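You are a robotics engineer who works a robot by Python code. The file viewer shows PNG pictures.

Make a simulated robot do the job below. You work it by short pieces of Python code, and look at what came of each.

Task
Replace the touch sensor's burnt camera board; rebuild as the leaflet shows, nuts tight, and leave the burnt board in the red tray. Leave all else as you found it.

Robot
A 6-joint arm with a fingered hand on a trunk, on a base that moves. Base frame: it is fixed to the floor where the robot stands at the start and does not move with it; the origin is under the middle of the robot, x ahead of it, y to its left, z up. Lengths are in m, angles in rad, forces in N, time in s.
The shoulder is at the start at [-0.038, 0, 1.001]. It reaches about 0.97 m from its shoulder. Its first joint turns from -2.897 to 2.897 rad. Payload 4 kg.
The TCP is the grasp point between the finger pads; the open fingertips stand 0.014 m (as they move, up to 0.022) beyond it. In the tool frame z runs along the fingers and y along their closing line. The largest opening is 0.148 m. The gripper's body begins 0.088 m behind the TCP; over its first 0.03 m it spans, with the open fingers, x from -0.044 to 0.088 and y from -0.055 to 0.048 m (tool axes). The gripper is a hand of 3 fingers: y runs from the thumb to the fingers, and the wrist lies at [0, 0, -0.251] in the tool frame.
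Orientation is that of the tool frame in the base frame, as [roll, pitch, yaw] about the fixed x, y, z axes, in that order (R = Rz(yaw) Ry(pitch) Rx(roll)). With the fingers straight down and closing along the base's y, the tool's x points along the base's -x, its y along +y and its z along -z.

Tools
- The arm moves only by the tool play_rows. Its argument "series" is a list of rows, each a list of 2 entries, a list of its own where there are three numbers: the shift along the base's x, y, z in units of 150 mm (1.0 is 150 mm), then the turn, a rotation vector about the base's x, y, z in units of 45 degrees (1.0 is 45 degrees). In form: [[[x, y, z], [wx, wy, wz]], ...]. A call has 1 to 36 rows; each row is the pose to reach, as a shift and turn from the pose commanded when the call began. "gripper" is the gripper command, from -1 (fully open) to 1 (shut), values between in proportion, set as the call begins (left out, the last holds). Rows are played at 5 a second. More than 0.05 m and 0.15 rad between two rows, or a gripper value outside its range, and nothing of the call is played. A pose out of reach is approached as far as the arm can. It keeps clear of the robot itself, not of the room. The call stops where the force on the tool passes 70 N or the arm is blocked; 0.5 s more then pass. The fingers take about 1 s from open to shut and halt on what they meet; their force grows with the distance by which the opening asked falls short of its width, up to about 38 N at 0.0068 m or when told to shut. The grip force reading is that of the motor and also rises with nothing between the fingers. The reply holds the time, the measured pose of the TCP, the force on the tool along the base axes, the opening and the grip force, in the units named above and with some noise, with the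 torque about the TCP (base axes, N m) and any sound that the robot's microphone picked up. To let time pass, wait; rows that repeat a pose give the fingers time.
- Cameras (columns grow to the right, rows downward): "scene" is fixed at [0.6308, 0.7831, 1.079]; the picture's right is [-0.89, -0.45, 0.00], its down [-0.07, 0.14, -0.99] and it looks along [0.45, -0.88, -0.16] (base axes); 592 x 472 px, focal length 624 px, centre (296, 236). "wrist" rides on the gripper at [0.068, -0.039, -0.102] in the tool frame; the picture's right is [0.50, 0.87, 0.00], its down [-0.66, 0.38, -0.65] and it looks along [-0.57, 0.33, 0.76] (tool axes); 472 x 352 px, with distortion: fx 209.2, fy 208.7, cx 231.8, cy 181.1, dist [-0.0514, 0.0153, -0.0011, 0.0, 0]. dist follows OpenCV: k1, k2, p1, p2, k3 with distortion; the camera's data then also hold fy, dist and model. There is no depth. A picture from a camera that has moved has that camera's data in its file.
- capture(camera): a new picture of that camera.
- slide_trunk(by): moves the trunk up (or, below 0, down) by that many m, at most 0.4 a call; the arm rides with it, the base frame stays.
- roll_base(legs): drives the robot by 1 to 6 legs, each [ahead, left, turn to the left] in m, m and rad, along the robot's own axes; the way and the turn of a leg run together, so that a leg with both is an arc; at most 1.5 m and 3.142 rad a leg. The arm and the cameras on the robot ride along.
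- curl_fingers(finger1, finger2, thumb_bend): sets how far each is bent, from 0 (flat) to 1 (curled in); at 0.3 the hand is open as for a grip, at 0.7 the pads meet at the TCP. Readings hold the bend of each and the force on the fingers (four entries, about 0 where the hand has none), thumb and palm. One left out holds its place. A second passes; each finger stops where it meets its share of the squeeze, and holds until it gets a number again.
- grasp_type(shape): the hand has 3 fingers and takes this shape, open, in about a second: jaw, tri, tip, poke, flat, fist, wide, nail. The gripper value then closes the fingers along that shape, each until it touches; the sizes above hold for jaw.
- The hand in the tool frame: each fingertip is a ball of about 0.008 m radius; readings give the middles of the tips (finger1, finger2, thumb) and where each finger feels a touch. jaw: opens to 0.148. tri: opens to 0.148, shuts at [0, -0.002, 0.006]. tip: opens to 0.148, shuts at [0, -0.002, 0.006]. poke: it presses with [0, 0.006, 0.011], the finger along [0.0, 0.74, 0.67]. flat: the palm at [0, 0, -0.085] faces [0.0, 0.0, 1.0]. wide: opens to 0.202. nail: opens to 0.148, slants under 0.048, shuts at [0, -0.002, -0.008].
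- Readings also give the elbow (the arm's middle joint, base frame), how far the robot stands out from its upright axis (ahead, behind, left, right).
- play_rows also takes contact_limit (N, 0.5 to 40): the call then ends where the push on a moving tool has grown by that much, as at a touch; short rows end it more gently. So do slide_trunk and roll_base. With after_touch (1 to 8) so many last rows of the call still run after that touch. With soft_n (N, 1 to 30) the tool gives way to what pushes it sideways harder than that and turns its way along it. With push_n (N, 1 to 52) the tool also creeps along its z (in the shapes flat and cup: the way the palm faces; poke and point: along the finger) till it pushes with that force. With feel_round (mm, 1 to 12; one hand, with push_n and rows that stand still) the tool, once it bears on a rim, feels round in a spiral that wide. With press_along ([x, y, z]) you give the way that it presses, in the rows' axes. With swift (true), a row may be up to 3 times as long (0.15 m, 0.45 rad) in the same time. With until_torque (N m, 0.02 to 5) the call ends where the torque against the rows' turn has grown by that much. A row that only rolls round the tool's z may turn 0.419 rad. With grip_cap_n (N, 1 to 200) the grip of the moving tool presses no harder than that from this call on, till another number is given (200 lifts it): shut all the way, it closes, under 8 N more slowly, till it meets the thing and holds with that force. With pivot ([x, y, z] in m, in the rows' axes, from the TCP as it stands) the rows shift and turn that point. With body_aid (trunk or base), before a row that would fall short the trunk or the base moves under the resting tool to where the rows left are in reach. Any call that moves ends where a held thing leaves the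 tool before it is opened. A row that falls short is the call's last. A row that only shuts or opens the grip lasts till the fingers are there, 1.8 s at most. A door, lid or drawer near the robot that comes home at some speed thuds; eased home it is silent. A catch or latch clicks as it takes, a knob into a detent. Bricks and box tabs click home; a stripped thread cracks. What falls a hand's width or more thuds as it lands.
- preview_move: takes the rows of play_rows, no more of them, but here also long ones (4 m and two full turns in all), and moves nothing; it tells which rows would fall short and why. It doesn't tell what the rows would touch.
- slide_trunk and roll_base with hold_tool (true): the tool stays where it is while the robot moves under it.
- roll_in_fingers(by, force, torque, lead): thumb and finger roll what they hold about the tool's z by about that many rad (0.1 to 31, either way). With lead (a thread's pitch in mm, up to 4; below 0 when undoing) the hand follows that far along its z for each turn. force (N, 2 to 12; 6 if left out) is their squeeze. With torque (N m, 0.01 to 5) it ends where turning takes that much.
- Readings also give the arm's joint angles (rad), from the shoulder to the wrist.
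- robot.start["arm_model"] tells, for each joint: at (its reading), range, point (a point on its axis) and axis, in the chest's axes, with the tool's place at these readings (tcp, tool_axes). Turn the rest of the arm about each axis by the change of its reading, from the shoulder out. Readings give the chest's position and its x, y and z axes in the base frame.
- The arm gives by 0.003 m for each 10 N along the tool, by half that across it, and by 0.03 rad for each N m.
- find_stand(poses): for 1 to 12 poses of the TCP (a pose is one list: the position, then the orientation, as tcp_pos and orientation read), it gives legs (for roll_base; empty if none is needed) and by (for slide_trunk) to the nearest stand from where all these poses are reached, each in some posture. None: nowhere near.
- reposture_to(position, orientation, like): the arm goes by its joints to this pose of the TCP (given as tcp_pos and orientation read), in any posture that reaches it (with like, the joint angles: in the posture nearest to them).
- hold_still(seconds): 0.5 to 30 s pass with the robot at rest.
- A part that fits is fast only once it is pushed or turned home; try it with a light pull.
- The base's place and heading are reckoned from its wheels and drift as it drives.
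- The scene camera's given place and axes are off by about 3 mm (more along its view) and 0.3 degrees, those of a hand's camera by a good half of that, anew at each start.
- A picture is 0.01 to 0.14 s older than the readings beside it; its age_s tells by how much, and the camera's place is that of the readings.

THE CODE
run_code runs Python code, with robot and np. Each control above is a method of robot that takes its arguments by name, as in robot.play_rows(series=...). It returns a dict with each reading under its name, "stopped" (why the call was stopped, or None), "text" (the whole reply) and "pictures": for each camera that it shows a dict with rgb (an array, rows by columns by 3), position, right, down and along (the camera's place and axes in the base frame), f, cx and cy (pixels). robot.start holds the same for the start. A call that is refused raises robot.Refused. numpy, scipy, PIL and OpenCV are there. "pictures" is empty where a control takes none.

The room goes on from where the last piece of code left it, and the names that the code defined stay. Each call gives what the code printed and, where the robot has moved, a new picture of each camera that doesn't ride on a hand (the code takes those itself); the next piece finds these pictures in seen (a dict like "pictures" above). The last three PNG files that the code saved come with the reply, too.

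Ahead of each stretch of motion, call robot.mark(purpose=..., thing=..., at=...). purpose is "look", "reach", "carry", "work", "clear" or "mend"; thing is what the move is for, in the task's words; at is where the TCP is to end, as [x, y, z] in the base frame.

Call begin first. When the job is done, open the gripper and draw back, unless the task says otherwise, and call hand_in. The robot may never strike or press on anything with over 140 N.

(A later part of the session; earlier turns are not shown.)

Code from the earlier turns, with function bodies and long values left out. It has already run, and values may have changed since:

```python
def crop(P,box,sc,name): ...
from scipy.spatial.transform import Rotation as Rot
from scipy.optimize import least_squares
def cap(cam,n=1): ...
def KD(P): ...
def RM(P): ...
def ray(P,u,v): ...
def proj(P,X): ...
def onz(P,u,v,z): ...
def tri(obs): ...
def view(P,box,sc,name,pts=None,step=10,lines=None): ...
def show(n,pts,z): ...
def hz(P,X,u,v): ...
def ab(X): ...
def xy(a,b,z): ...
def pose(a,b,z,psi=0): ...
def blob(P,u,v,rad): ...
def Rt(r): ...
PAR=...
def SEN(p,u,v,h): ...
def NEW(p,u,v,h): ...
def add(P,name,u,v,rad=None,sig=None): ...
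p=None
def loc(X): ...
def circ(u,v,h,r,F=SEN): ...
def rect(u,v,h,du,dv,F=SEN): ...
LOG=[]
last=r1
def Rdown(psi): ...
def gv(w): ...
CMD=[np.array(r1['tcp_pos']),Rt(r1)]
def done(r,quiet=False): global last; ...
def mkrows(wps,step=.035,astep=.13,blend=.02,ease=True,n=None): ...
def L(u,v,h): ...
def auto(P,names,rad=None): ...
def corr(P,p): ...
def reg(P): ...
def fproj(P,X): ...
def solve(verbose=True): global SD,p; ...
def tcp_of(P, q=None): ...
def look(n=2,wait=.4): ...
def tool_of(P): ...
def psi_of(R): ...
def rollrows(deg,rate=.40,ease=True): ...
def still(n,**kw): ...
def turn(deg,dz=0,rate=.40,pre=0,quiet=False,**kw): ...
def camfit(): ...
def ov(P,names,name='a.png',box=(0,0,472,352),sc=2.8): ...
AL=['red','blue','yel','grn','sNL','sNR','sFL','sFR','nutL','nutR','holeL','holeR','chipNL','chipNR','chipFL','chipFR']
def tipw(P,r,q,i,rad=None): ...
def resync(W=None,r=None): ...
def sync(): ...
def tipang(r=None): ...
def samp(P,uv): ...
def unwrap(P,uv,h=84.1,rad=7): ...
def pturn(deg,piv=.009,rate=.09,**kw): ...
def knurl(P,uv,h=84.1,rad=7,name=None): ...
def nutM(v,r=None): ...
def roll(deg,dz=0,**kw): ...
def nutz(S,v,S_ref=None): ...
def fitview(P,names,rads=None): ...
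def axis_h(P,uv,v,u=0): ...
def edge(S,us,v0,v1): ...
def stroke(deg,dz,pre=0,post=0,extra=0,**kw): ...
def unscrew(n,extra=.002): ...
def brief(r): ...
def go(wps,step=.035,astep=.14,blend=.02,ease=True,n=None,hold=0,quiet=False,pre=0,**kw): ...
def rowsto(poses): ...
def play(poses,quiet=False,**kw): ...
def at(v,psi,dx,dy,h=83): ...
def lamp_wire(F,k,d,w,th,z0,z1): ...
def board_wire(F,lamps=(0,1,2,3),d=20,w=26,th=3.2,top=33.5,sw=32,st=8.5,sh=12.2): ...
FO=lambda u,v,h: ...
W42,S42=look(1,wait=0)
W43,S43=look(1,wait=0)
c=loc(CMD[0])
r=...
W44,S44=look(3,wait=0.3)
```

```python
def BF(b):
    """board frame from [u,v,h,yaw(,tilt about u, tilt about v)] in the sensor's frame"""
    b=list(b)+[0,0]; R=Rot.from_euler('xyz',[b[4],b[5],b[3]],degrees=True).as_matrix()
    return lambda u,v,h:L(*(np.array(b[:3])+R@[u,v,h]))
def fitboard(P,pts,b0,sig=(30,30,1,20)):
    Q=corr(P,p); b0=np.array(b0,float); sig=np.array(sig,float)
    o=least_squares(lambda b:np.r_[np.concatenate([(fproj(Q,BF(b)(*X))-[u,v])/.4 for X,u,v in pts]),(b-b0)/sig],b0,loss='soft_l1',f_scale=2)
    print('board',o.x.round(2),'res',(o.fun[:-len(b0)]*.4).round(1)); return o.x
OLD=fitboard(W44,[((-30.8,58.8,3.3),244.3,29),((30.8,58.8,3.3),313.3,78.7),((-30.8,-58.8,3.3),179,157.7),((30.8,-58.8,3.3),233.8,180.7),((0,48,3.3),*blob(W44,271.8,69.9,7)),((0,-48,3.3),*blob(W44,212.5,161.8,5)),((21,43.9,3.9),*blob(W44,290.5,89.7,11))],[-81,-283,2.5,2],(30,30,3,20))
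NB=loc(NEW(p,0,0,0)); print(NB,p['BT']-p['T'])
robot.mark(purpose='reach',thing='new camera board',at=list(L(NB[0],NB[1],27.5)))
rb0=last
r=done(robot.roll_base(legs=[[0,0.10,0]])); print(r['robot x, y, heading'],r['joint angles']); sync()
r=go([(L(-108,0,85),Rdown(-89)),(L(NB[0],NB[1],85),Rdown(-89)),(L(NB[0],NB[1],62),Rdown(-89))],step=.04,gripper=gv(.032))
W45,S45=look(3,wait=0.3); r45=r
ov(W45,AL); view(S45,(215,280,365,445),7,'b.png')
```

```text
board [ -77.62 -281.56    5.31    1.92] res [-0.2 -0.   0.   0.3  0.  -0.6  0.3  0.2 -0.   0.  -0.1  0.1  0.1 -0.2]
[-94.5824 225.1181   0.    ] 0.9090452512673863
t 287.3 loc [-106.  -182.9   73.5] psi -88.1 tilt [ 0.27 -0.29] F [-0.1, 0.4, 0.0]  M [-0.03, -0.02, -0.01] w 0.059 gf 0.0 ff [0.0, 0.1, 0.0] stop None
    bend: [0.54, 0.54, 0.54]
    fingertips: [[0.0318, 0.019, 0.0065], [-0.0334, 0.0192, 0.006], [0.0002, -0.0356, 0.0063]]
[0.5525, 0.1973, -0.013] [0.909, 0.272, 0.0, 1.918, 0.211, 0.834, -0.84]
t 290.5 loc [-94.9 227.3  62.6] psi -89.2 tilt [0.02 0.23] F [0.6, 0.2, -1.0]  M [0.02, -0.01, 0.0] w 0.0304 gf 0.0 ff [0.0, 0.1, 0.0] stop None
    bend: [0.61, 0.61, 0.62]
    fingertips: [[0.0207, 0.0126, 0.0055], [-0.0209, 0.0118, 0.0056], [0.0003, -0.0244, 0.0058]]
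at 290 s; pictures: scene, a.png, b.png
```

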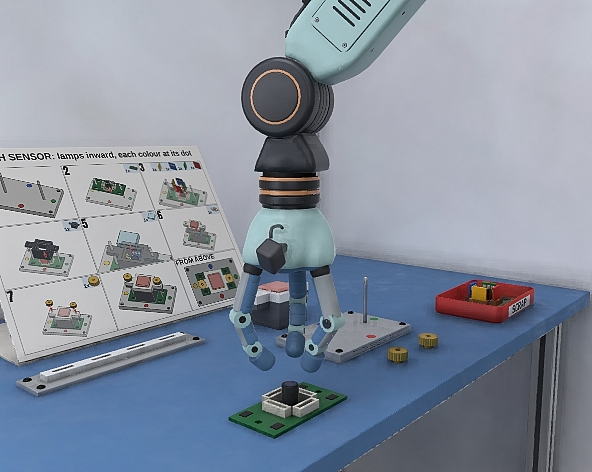

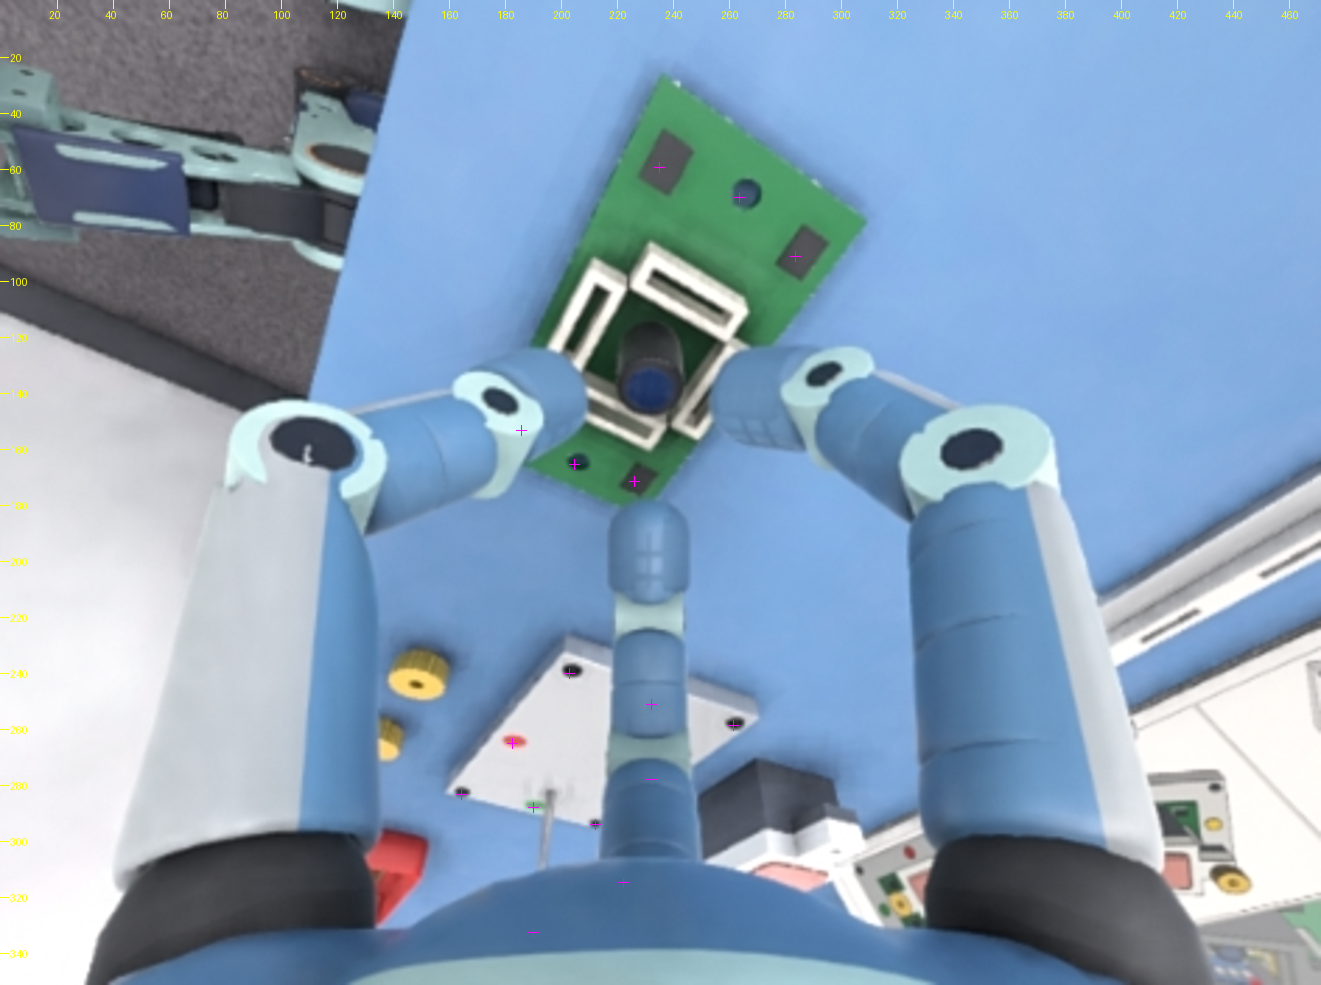

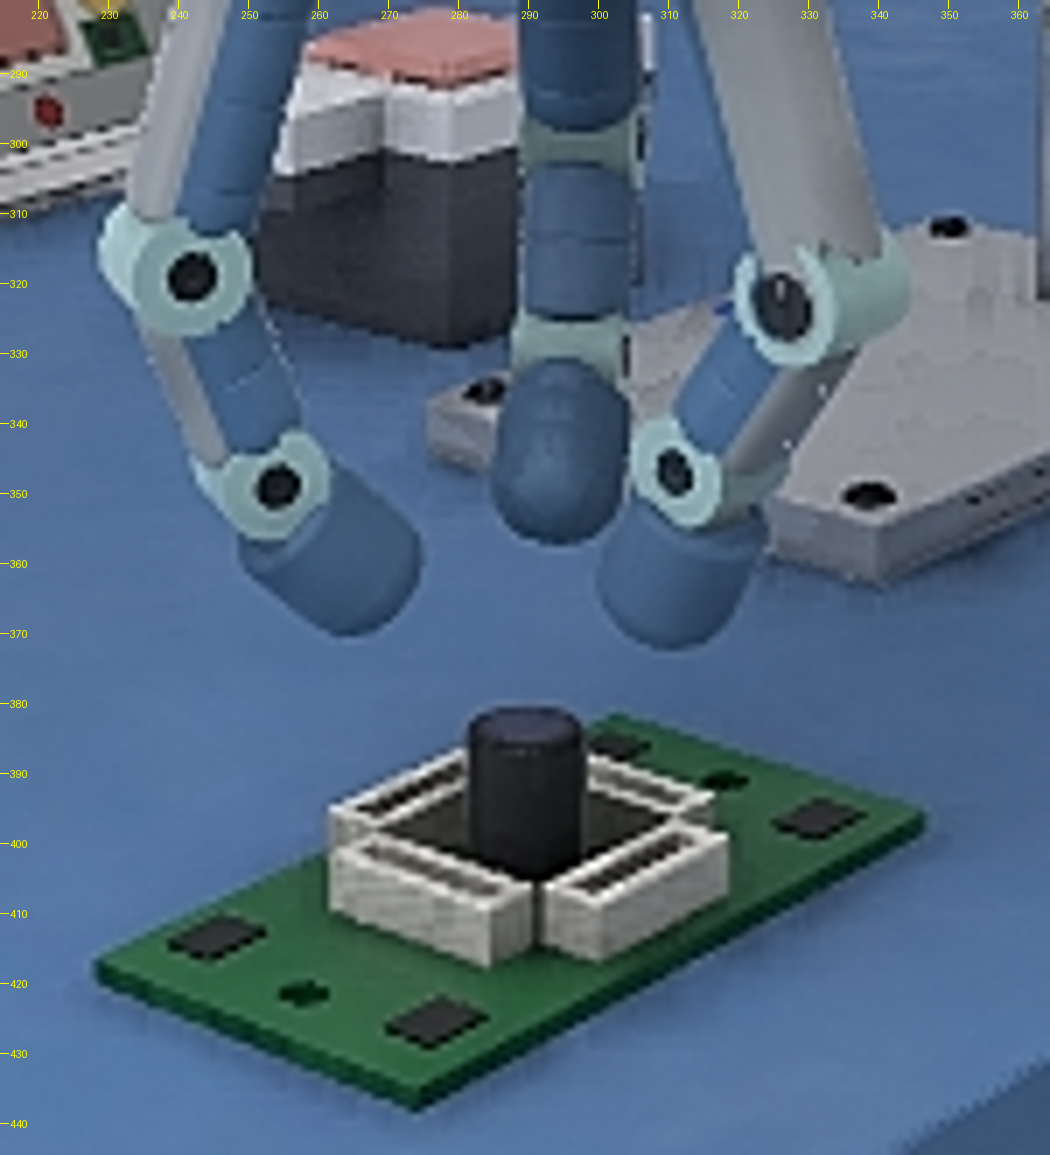

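```python
PAR.update(gx=(0,4),gy=(0,4),gt=(0,.4)); p.update(gx=0,gy=0,gt=0)
GC=np.array([.963,0,0])
def Gm(q):
    a=np.radians(q['gt']); Rg=np.array([[np.cos(a),-np.sin(a),0],[np.sin(a),np.cos(a),0],[0,0,1]]); return Rg,GC-Rg@GC+np.array([q['gx'],q['gy'],0])/1000
corr1=corr
def corr(P,q):
    Q=corr1(P,q)
    if P.get('ep')==2:
        Rg,tg=Gm(q); Q['position']=Rg@Q['position']+tg
        for k in ('right','down','along'): Q[k]=Rg@Q[k]
    return Q
cap1=cap
def cap(cam,n=1):
    P=cap1(cam,n)
    if cam=='wrist': P['ep']=2
    return P
W45['ep']=2
def done(r,quiet=False):
    global last
    Rg,tg=Gm(p); r['raw']=(r['tcp_pos'],r['orientation'])
    r['tcp_pos']=list(Rg@np.array(r['tcp_pos'])+tg); r['orientation']=list(Rot.from_matrix(Rg@Rt(r)).as_euler('xyz'))
    last=r; LOG.append(r)
    if not quiet: brief(r)
    return r
for n,u,v,rad in [('holeL',266,68.7,7.5),('chipNL',237.3,57.3,13),('chipFL',286,89.5,12),('holeR',206,164.4,5.5),('chipFR',227.3,170.5,7.5),('sNL',203.7,238.8,5),('sFL',262,257.8,4.5),('red',183,264,5.5),('sNR',164.6,282.3,4)]: add(W45,n,u,v,rad)
add(W45,'nNL',236.8,25.8); add(W45,'nFL',309.3,78.6)
solve(); t,R=tool_of(W45); print(loc(t),psi_of(R)); NB=loc(NEW(p,0,0,0)); print(NB,p['BT']-p['T'])
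CMD[0]=t; CMD[1]=Gm(p)[0]@CMD[1]
r=go([(L(NB[0],NB[1],27.8),Rdown(-89.1))],step=.012,quiet=True)
r=still(7,gripper=1,grip_cap_n=8); print(tipang())
W46,S46=look(2,wait=0.2); r46=r
view(W46,(150,20,370,220),6,'a.png'); view(S46,(215,320,365,445),8,'b.png')
```

```text
wx=-0.28±0.31 wy=1.39±0.63 wz=1.99±0.70 wa=0.12±0.07 wb=-0.21±0.10 wc=0.04±0.11 sx=12.53±2.17 sy=-0.47±1.62 sz=-2.58±1.50 sa=-0.08±0.08 sb=-0.29±0.12 sc=-0.15±0.15 X=962.99±0.22 Y=-1.36±0.26 Z=800.99±0.88 T=-13.96±0.14 BX=925.50±0.66 BY=239.80±0.44 BT=-13.06±0.17 pu=54.92±0.13 pv=84.91±0.13 ph=11.97±0.14 su=46.02±0.07 sv=76.06±0.09 sh=12.64±0.20 du=42.94±0.08 dv=71.98±0.09 bu=30.71±0.17 bv=58.78±0.18 bh=3.44±0.21 st=48.06±0.08 nh=84.16±0.24 cu=30.73±0.26 cv=30.91±0.16 ch=69.69±0.47 hh=56.00±0.50 chu=21.00±0.08 chv=43.85±0.12 lh=27.74±0.36 rho=2.56±0.53 tb=7.69±0.74 gx=-0.82±1.01 gy=-1.38±0.87 gt=0.12±0.09
views [[0.4, 0.9, 0.6], [-0.6, -0.6, 0.1], [0.1, -0.9, -0.6], [-0.3, 1.1, -0.6], [-0.4, -1.1, 0.6], [0.5, 0.7, 0.1], [-0.9, -0.4, -0.8], [-0.0, -0.0, -0.0], [0.0, -0.0, -0.0], [1.8, 2.2, 0.6], [0.0, -0.0, -0.0], [-0.0, 0.0, -0.0], [0.1, -0.1, -0.2], [-0.2, -0.7, -0.7], [0.7, -0.0, 0.4], [-0.0, -0.0, 0.3]]
rms 0.846140740644471 [(24, 'cNL', array([-0.3,  1.8])), (30, 'grn', array([ 0.8, -1. ])), (57, 'holeR', array([0.4, 0.6])), (69, 'sNL', array([-0.1, -0.9])), (76, 'blue', array([ 0.5, -0.9]))]
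[-95.2842 225.441   62.5711] -89.06593285806758
[-94.5427 224.9939   0.    ] 0.8991258758360949
t 293.1 loc [-93.8 225.   27. ] psi -89.0 tilt [0.04 0.34] F [0.5, -0.6, 0.5] [-0.05, 0.08, 0.67] M [-0.01, 0.0, 0.02] w 0.0189 gf 7.6 ff [6.5, 6.4, 4.0] stop None
    bend: [0.67, 0.67, 0.64]
    fingertips: [[0.013, 0.0052, 0.0053], [-0.0127, 0.0046, 0.0045], [-0.0002, -0.0171, 0.0036]]
    touch: [[0.0078, 0.0034, 0.0044], [-0.0078, 0.0028, 0.0048], [0.0004, -0.011, 0.004]]
(array([-8., 10., -1.]), array([14. , 13.5, 17.1]))
at 293 s; pictures: scene, a.png, b.png
```

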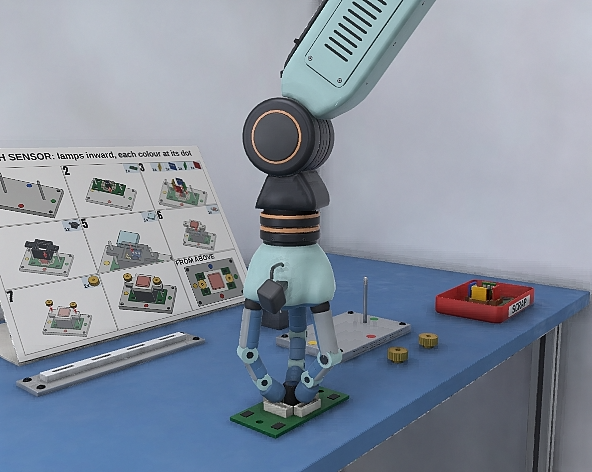

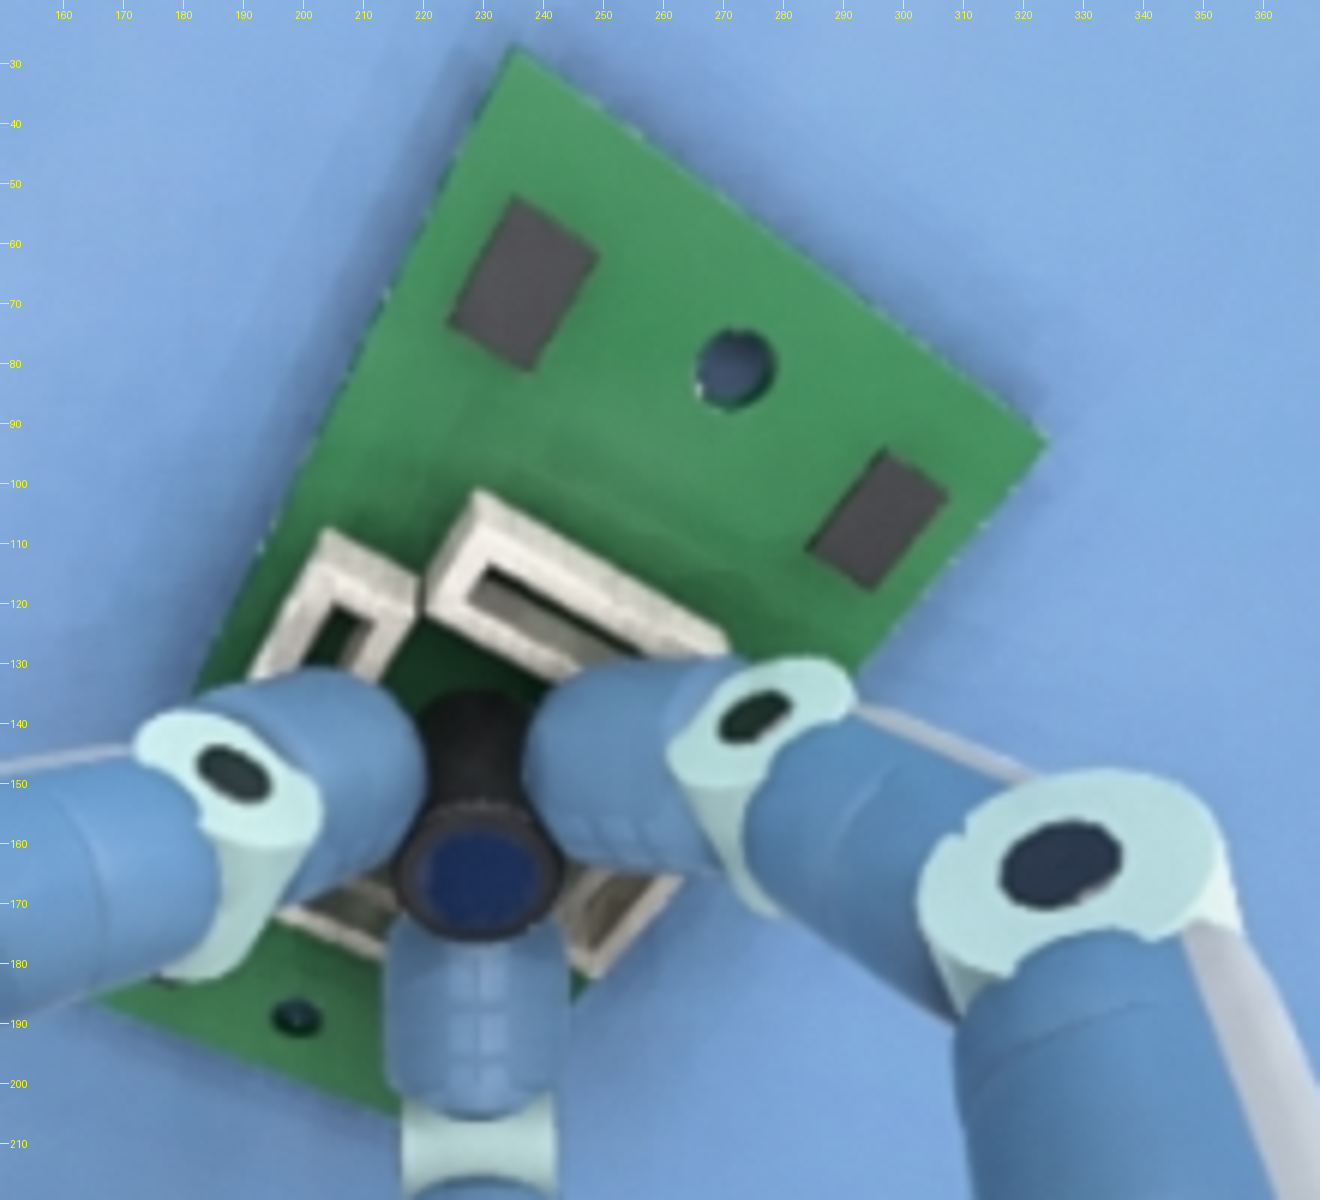

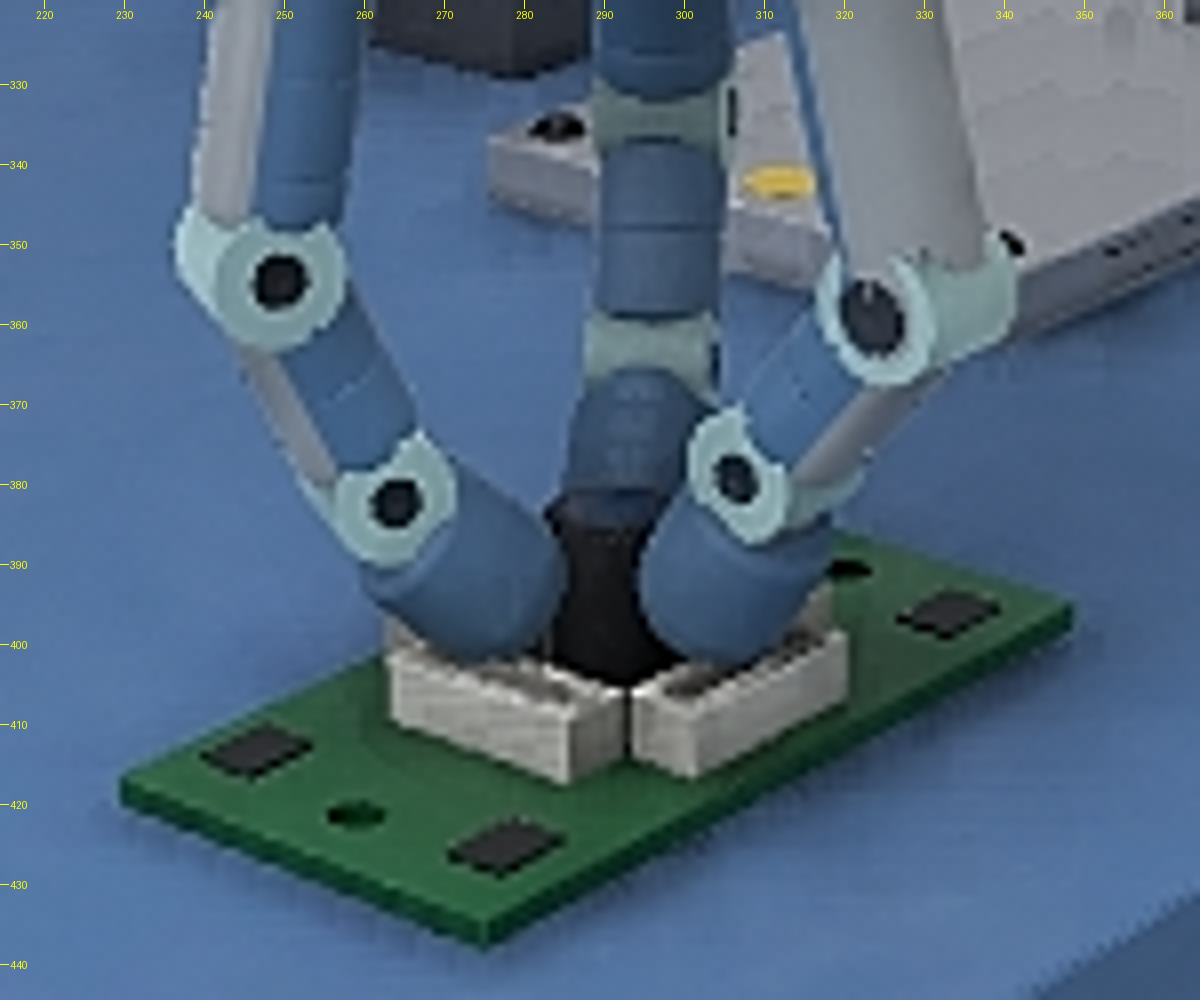

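```python
robot.mark(purpose='carry',thing='new camera board',at=list(L(2,0,39.5)))
r=go([(CMD[0]+[0,0,.016],CMD[1])],step=.007,n=4)
if r['gripper_width']>.012 and not r['stopped']:
    r=go([(L(-88,205,124),Rdown(-89.5)),(L(2.3,0,124),Rdown(-90)),(L(2.3,0,114),Rdown(-90))],step=.028,blend=.012)
W47,S47=look(3,wait=0.3); r47=r
view(W47,(150,10,370,220),6,'a.png'); view(S47,(275,220,425,370),8,'b.png')
```

```text
t 294.2 loc [-95.2 223.2  43.3] psi -89.0 tilt [0.04 0.34] F [0.3, -0.8, -0.9]  M [0.0, 0.05, 0.0] w 0.0194 gf 7.9 ff [6.9, 6.8, 4.1] stop None
    bend: [0.67, 0.67, 0.64]
    fingertips: [[0.013, 0.0052, 0.0053], [-0.0127, 0.0046, 0.0045], [-0.0002, -0.0171, 0.0036]]
    touch: [[0.0075, 0.0031, 0.0044], [-0.0081, 0.0031, 0.0043], [-0.0006, -0.0113, 0.0035]]
t 297.5 loc [  2.   -1.1 113.8] psi -90.0 tilt [-0.05 -0.05] F [0.0, -1.3, -0.1]  M [-0.03, -0.02, -0.02] w 0.0193 gf 7.7 ff [7.8, 6.9, 3.4] stop None
    bend: [0.67, 0.67, 0.64]
    fingertips: [[0.0116, 0.0056, 0.0049], [-0.0123, 0.006, 0.0049], [0.0, -0.017, 0.0038]]
    touch: [[0.0079, 0.0032, 0.005], [-0.0069, 0.0039, 0.0049], [-0.001, -0.01, 0.0049]]
at 297 s; pictures: scene, a.png, b.png
```

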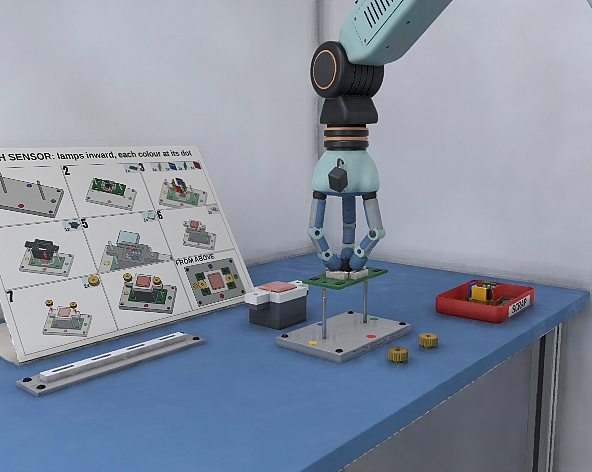

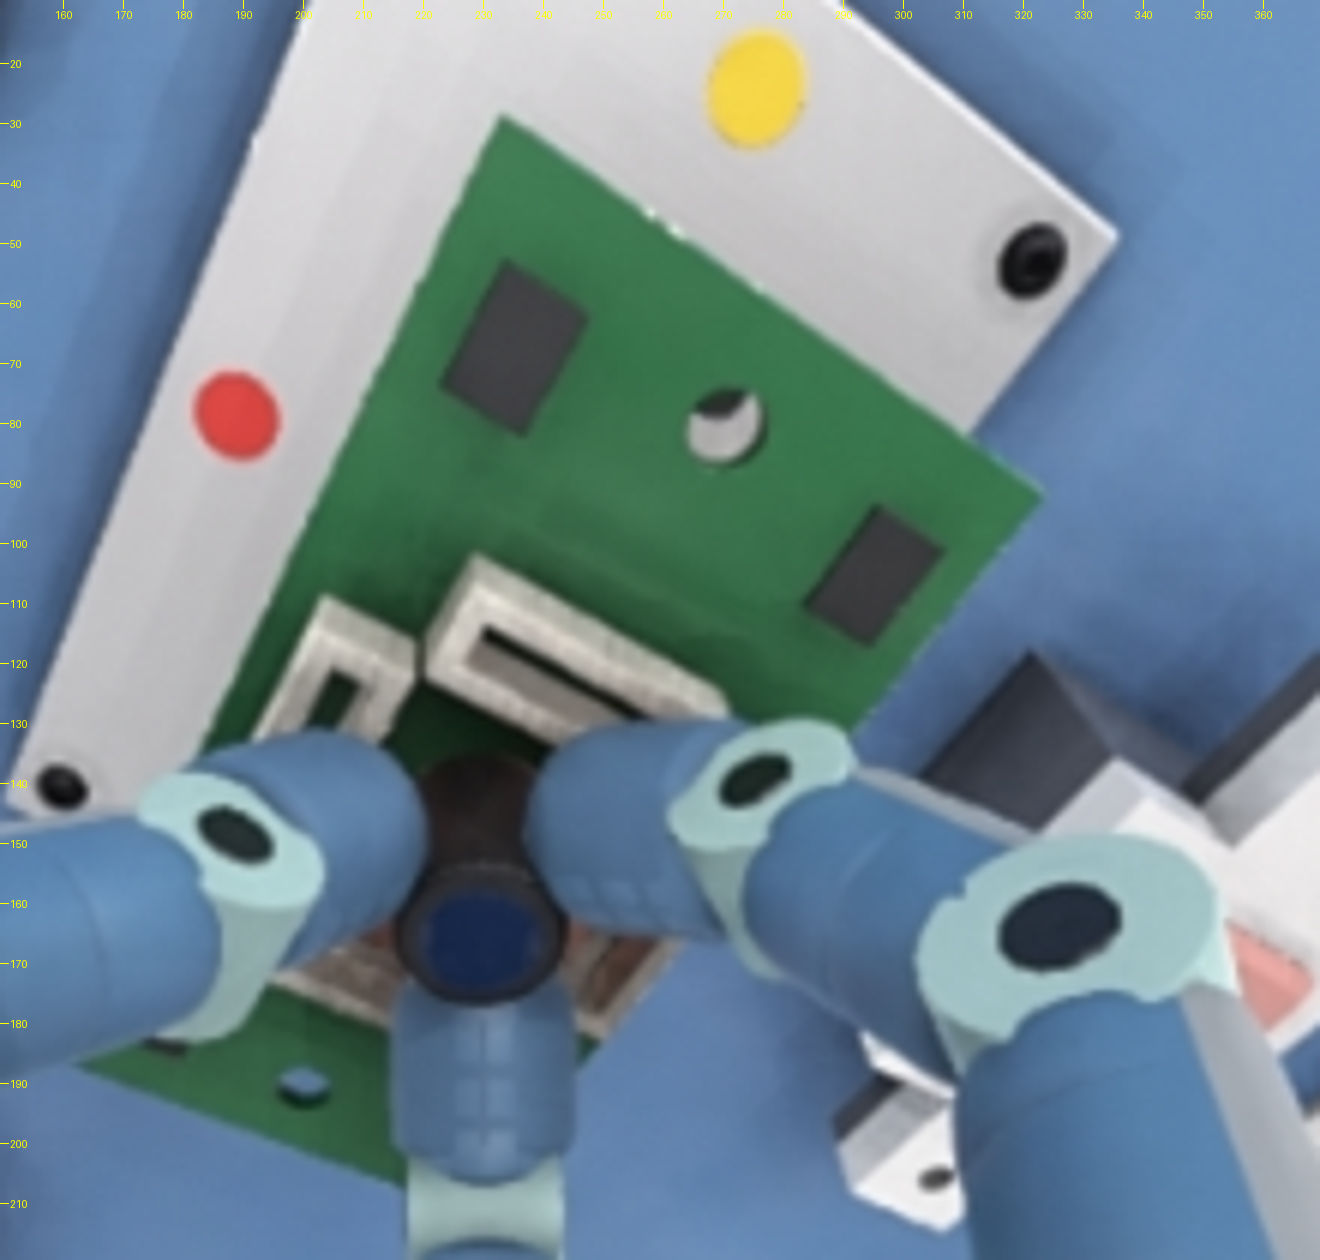

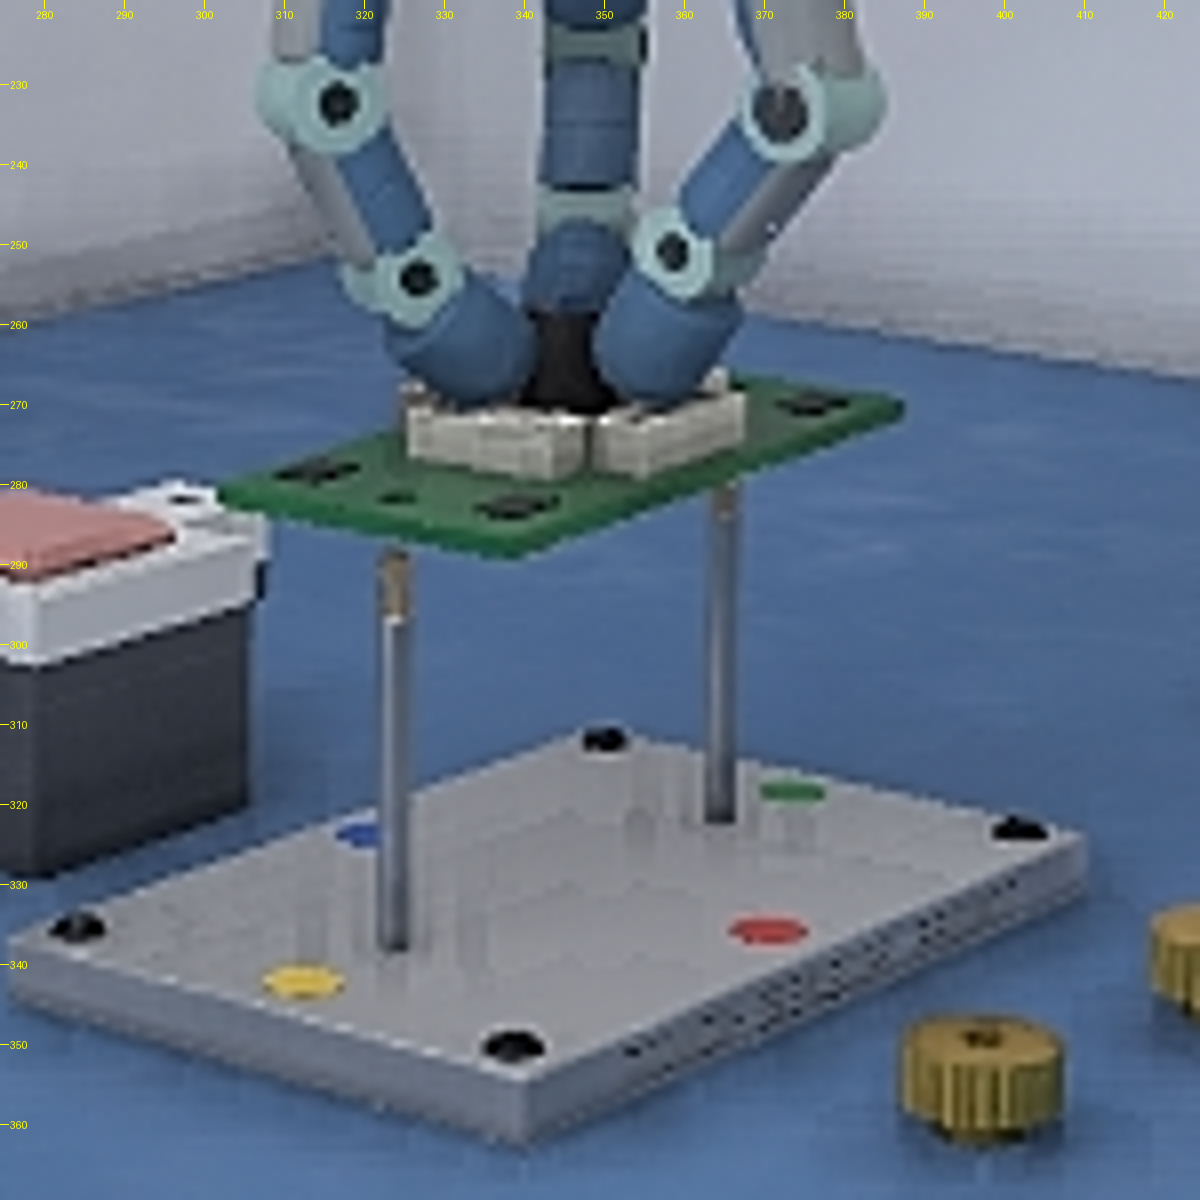

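```python
auto(W47,['red','yel','sFL','sNR']); solve(False); t,R=tool_of(W47); print(loc(t),psi_of(R),p['gx'],p['gy'],p['gt'])
def fit6(obs,b0,sig):
    b0=np.array(b0,float); sig=np.array(sig,float); Qs={id(o[0]):corr(o[0],p) for o in obs}
    o=least_squares(lambda b:np.r_[np.concatenate([(fproj(Qs[id(P)],BF(b)(*X))-[u,v])/s for P,X,u,v,s in obs]),(b-b0)/sig],b0,loss='soft_l1',f_scale=2)
    print('pose',o.x.round(2),'±',np.sqrt(np.diag(np.linalg.inv(o.jac.T@o.jac))).round(2),'res',(o.fun[:-len(b0)]).round(1)); return o.x
ob=[(W47,(-30.7,58.8,3.4),233.1,28.2,.4),(W47,(30.7,58.8,3.4),323.6,91.8,.4),(W47,(-30.7,-58.8,3.4),161.5,187,.6),(W47,(0,48.05,3.4),270.6,80.7,.3),(W47,(0,-48.05,3.4),200,190.8,.3),
(W47,(-21,43.85,3.9),*blob(W47,235,67.5,17),.3),(W47,(21,43.85,3.9),*blob(W47,295,105.5,15),.3),(W47,(0,0,27.7),229.6,165.5,.5),
(S47,(0,48.05,3.4),324,281.6,.4),(S47,(21,43.85,3.9),314.2,278.1,.4),(S47,(-21,43.85,3.9),339,282.8,.4),(S47,(-21,-43.85,3.9),375.8,270,.4),(S47,(-30.7,58.8,0),338.8,289.4,.5)]
b=fit6(ob,[0,0,87,0,0,0],[5,5,5,5,5,5])
print([loc(BF(b)(0,v,0)).round(2) for v in (48.05,-48.05)])
```

```text
red [190.   79.4] (189.01, 78.89); yel [276.7  25.2] (275.55, 24.47); sFL [322.7  54.1] (321.5, 53.17); sNR [160.3 141.7] (159.87, 140.96); 
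[  1.8306  -0.6897 113.584 ] -89.92958115651507 -0.295487290378787 -1.458927830355151 0.09337226031722042
pose [ 0.36 -1.29 87.35  0.47 -1.78 -0.24] ± [0.13 0.09 0.21 0.14 0.24 0.46] res [ 0.3  0.7 -0.3  0.  -3.4 -1.9  0.3  0.3  0.9  0.7 -0.6 -0.2  0.8 -1.1 -0.4  0.9  1.1 -0.1 -0.4  0.5  0.3  0.2  0.3  0.3 -0.9 -0.1]
[array([-0.03, 46.73, 85.86]), array([  0.75, -49.32,  88.84])]
at 297 s; pictures: none, as the robot has not moved
```

```python
RS=lambda:Rot.from_euler('z',p['T'],degrees=True).as_matrix()
def correct(b,goal,piv=(0,0,0)):
    """commanded pose that takes the held thing from pose b to pose goal"""
    Rb=lambda b:RS()@Rot.from_euler('xyz',[b[4],b[5],b[3]],degrees=True).as_matrix()
    dR=Rb(goal)@Rb(b).T; return L(*goal[:3])+dR@(CMD[0]-L(*b[:3])),dR@CMD[1]
r=go([correct(b,[0,0,84,0,0,b[5]])],n=2,quiet=True)
r=go([(CMD[0]-[0,0,.078],CMD[1])],step=.005,ease=False,contact_limit=3)
W48,S48=look(2,wait=0.1); r48=r
view(W48,(150,10,370,220),6,'a.png'); view(S48,(275,220,425,370),8,'b.png')
```

```text
t 302.2 loc [ 1.8  0.4 37.2] psi -90.4 tilt [0.2 1.6] F [0.4, -0.3, 1.3]  M [-0.03, 0.02, 0.0] w 0.0192 gf 8.2 ff [6.9, 7.5, 3.5] stop stopped in row 16: the force on the tool changed by as much as was asked; the commanded pose now lies on the row's line, as far along as the tool got
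    bend: [0.67, 0.67, 0.64]
    fingertips: [[0.0116, 0.0056, 0.0049], [-0.0131, 0.0063, 0.0049], [0.0, -0.017, 0.0038]]
    touch: [[0.0072, 0.0045, 0.0057], [-0.0087, 0.0044, 0.0055], [-0.0001, -0.0097, 0.0043]]
at 302 s; pictures: scene, a.png, b.png
```

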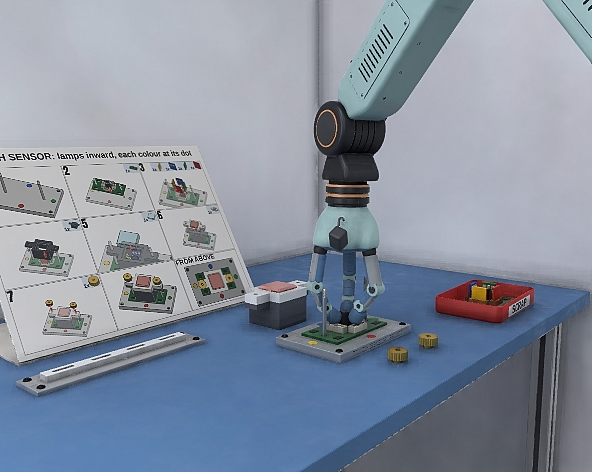

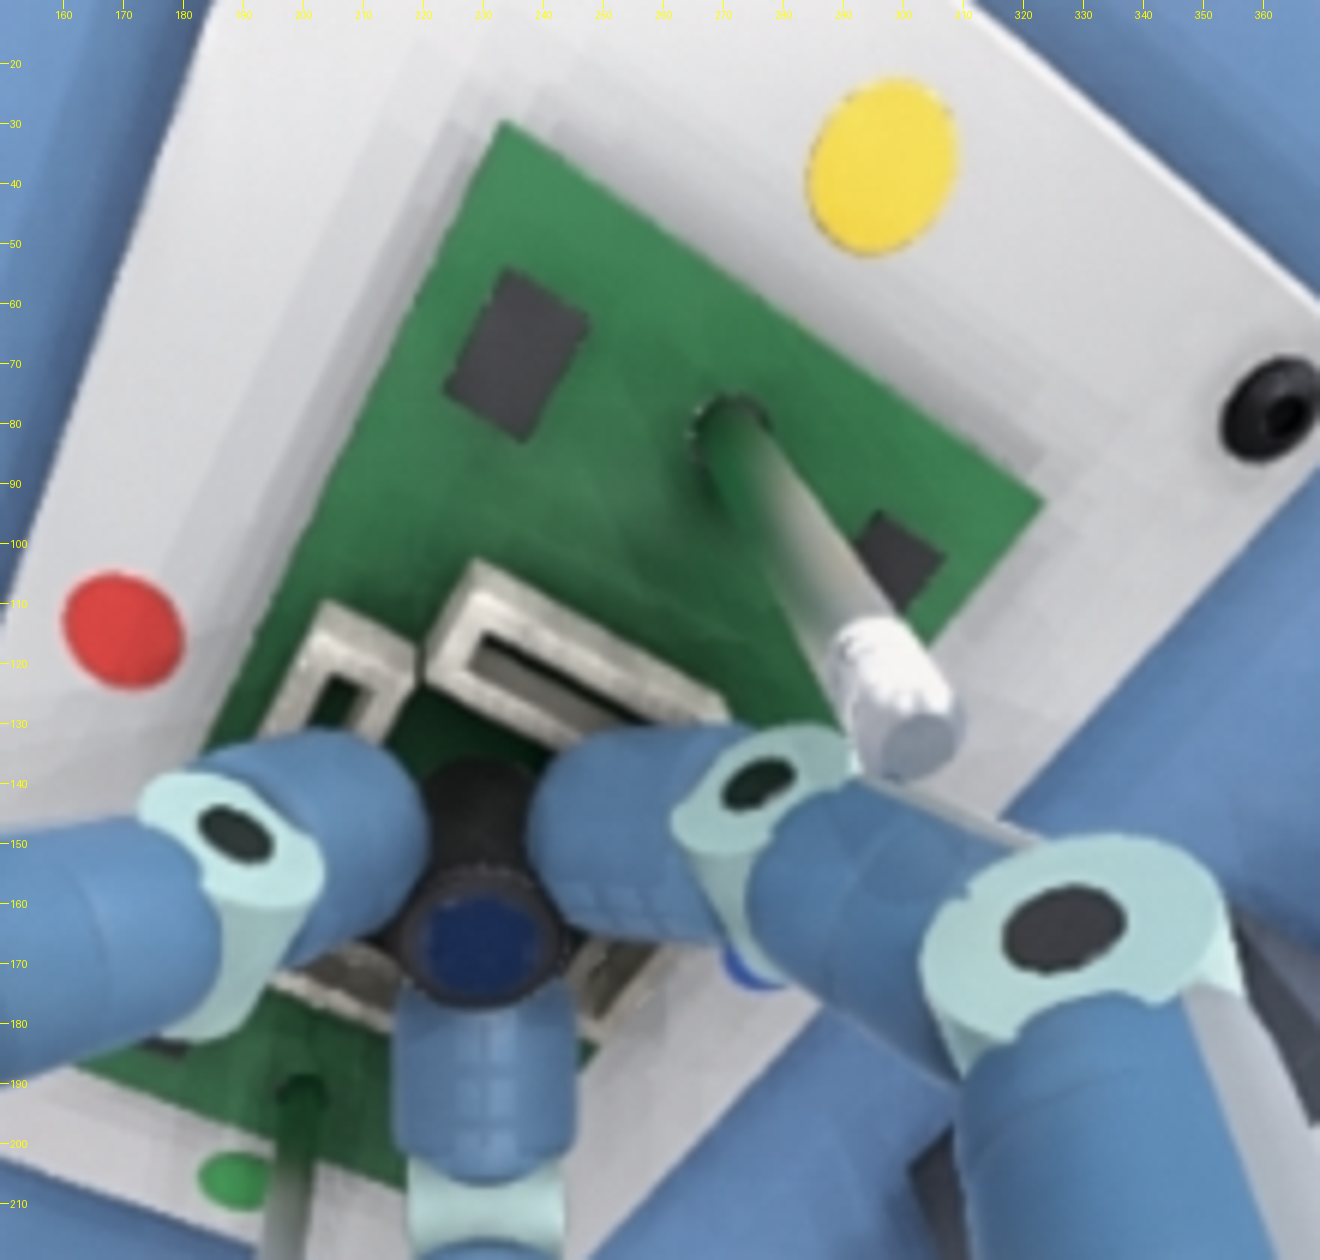

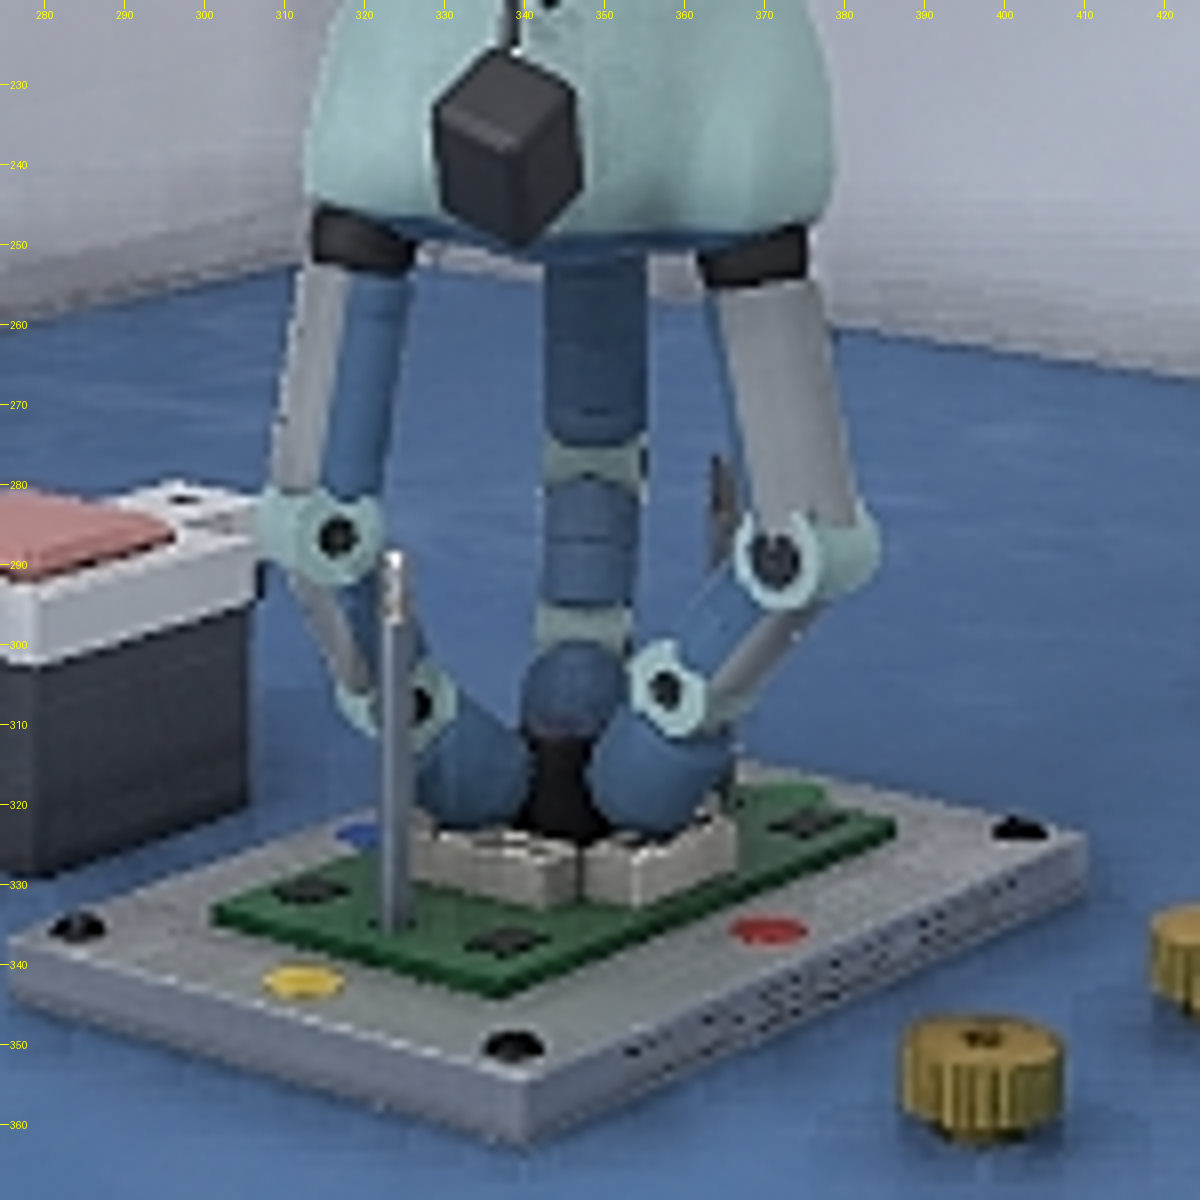

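```python
robot.mark(purpose='clear',thing='new camera board',at=list(L(2,0,105)))
r=done(robot.curl_fingers(finger1=.595,finger2=.595,thumb_bend=.12))
LPSI={0:-90,1:0,2:-270,3:-180}   # side k (0 blue, 1 yellow, 2 red, 3 green) -> wrist turn
def lamp_tcp(b,k,z,n=10.7,s=0):
    a=np.radians(90*k); return BF(b)(n*np.cos(a)-s*np.sin(a),n*np.sin(a)+s*np.cos(a),z),Rdown(LPSI[k]+b[3])
r=go([(L(2,0,70),Rdown(-90))],step=.02,quiet=True)
W49,S49=look(3,wait=0.2); r49=r
robot.mark(purpose='reach',thing='blue lamp board',at=list(lamp_tcp(OLD,0,31)[0]))
r=go([(L(0,0,112),Rdown(-90)),(L(-60,-250,108),Rdown(-88.5)),lamp_tcp(OLD,0,80),lamp_tcp(OLD,0,52)],step=.038,blend=.012)
W50,S50=look(3,wait=0.3); r50=r
view(W49,(140,10,360,220),6,'a.png'); view(W50,(130,20,350,220),6,'b.png'); view(S50,(410,200,570,335),7,'c.png')
```

```text
t 303.5 loc [ 3.3 -1.  38.9] psi -90.4 tilt [0.31 1.58] F [5.6, -0.1, 2.1] [2.26, -0.6, 1.38] M [0.0, 0.02, 0.04] w 0.0263 gf 2.7 ff [0.0, 0.1, 5.0] stop None
    bend: [0.62, 0.63, 0.6]
    fingertips: [[0.02, 0.0107, 0.0055], [-0.0186, 0.011, 0.0052], [0.0004, -0.0251, 0.0064]]
    touch: [-, -, [-0.0047, -0.0267, 0.015]]
t 307.5 loc [ -66.4 -282.9   59. ] psi -88.3 tilt [-0.34 -0.04] F [0.1, -0.5, -0.3]  M [0.01, -0.01, 0.0] w 0.0932 gf 0.0 ff [0.0, 0.0, 0.0] stop None
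    bend: [0.59, 0.59, 0.34]
    fingertips: [[0.0241, 0.0141, 0.0054], [-0.025, 0.0142, 0.0052], [0.0004, -0.0913, -0.0004]]
at 307 s; pictures: scene, a.png, b.png, c.png
```

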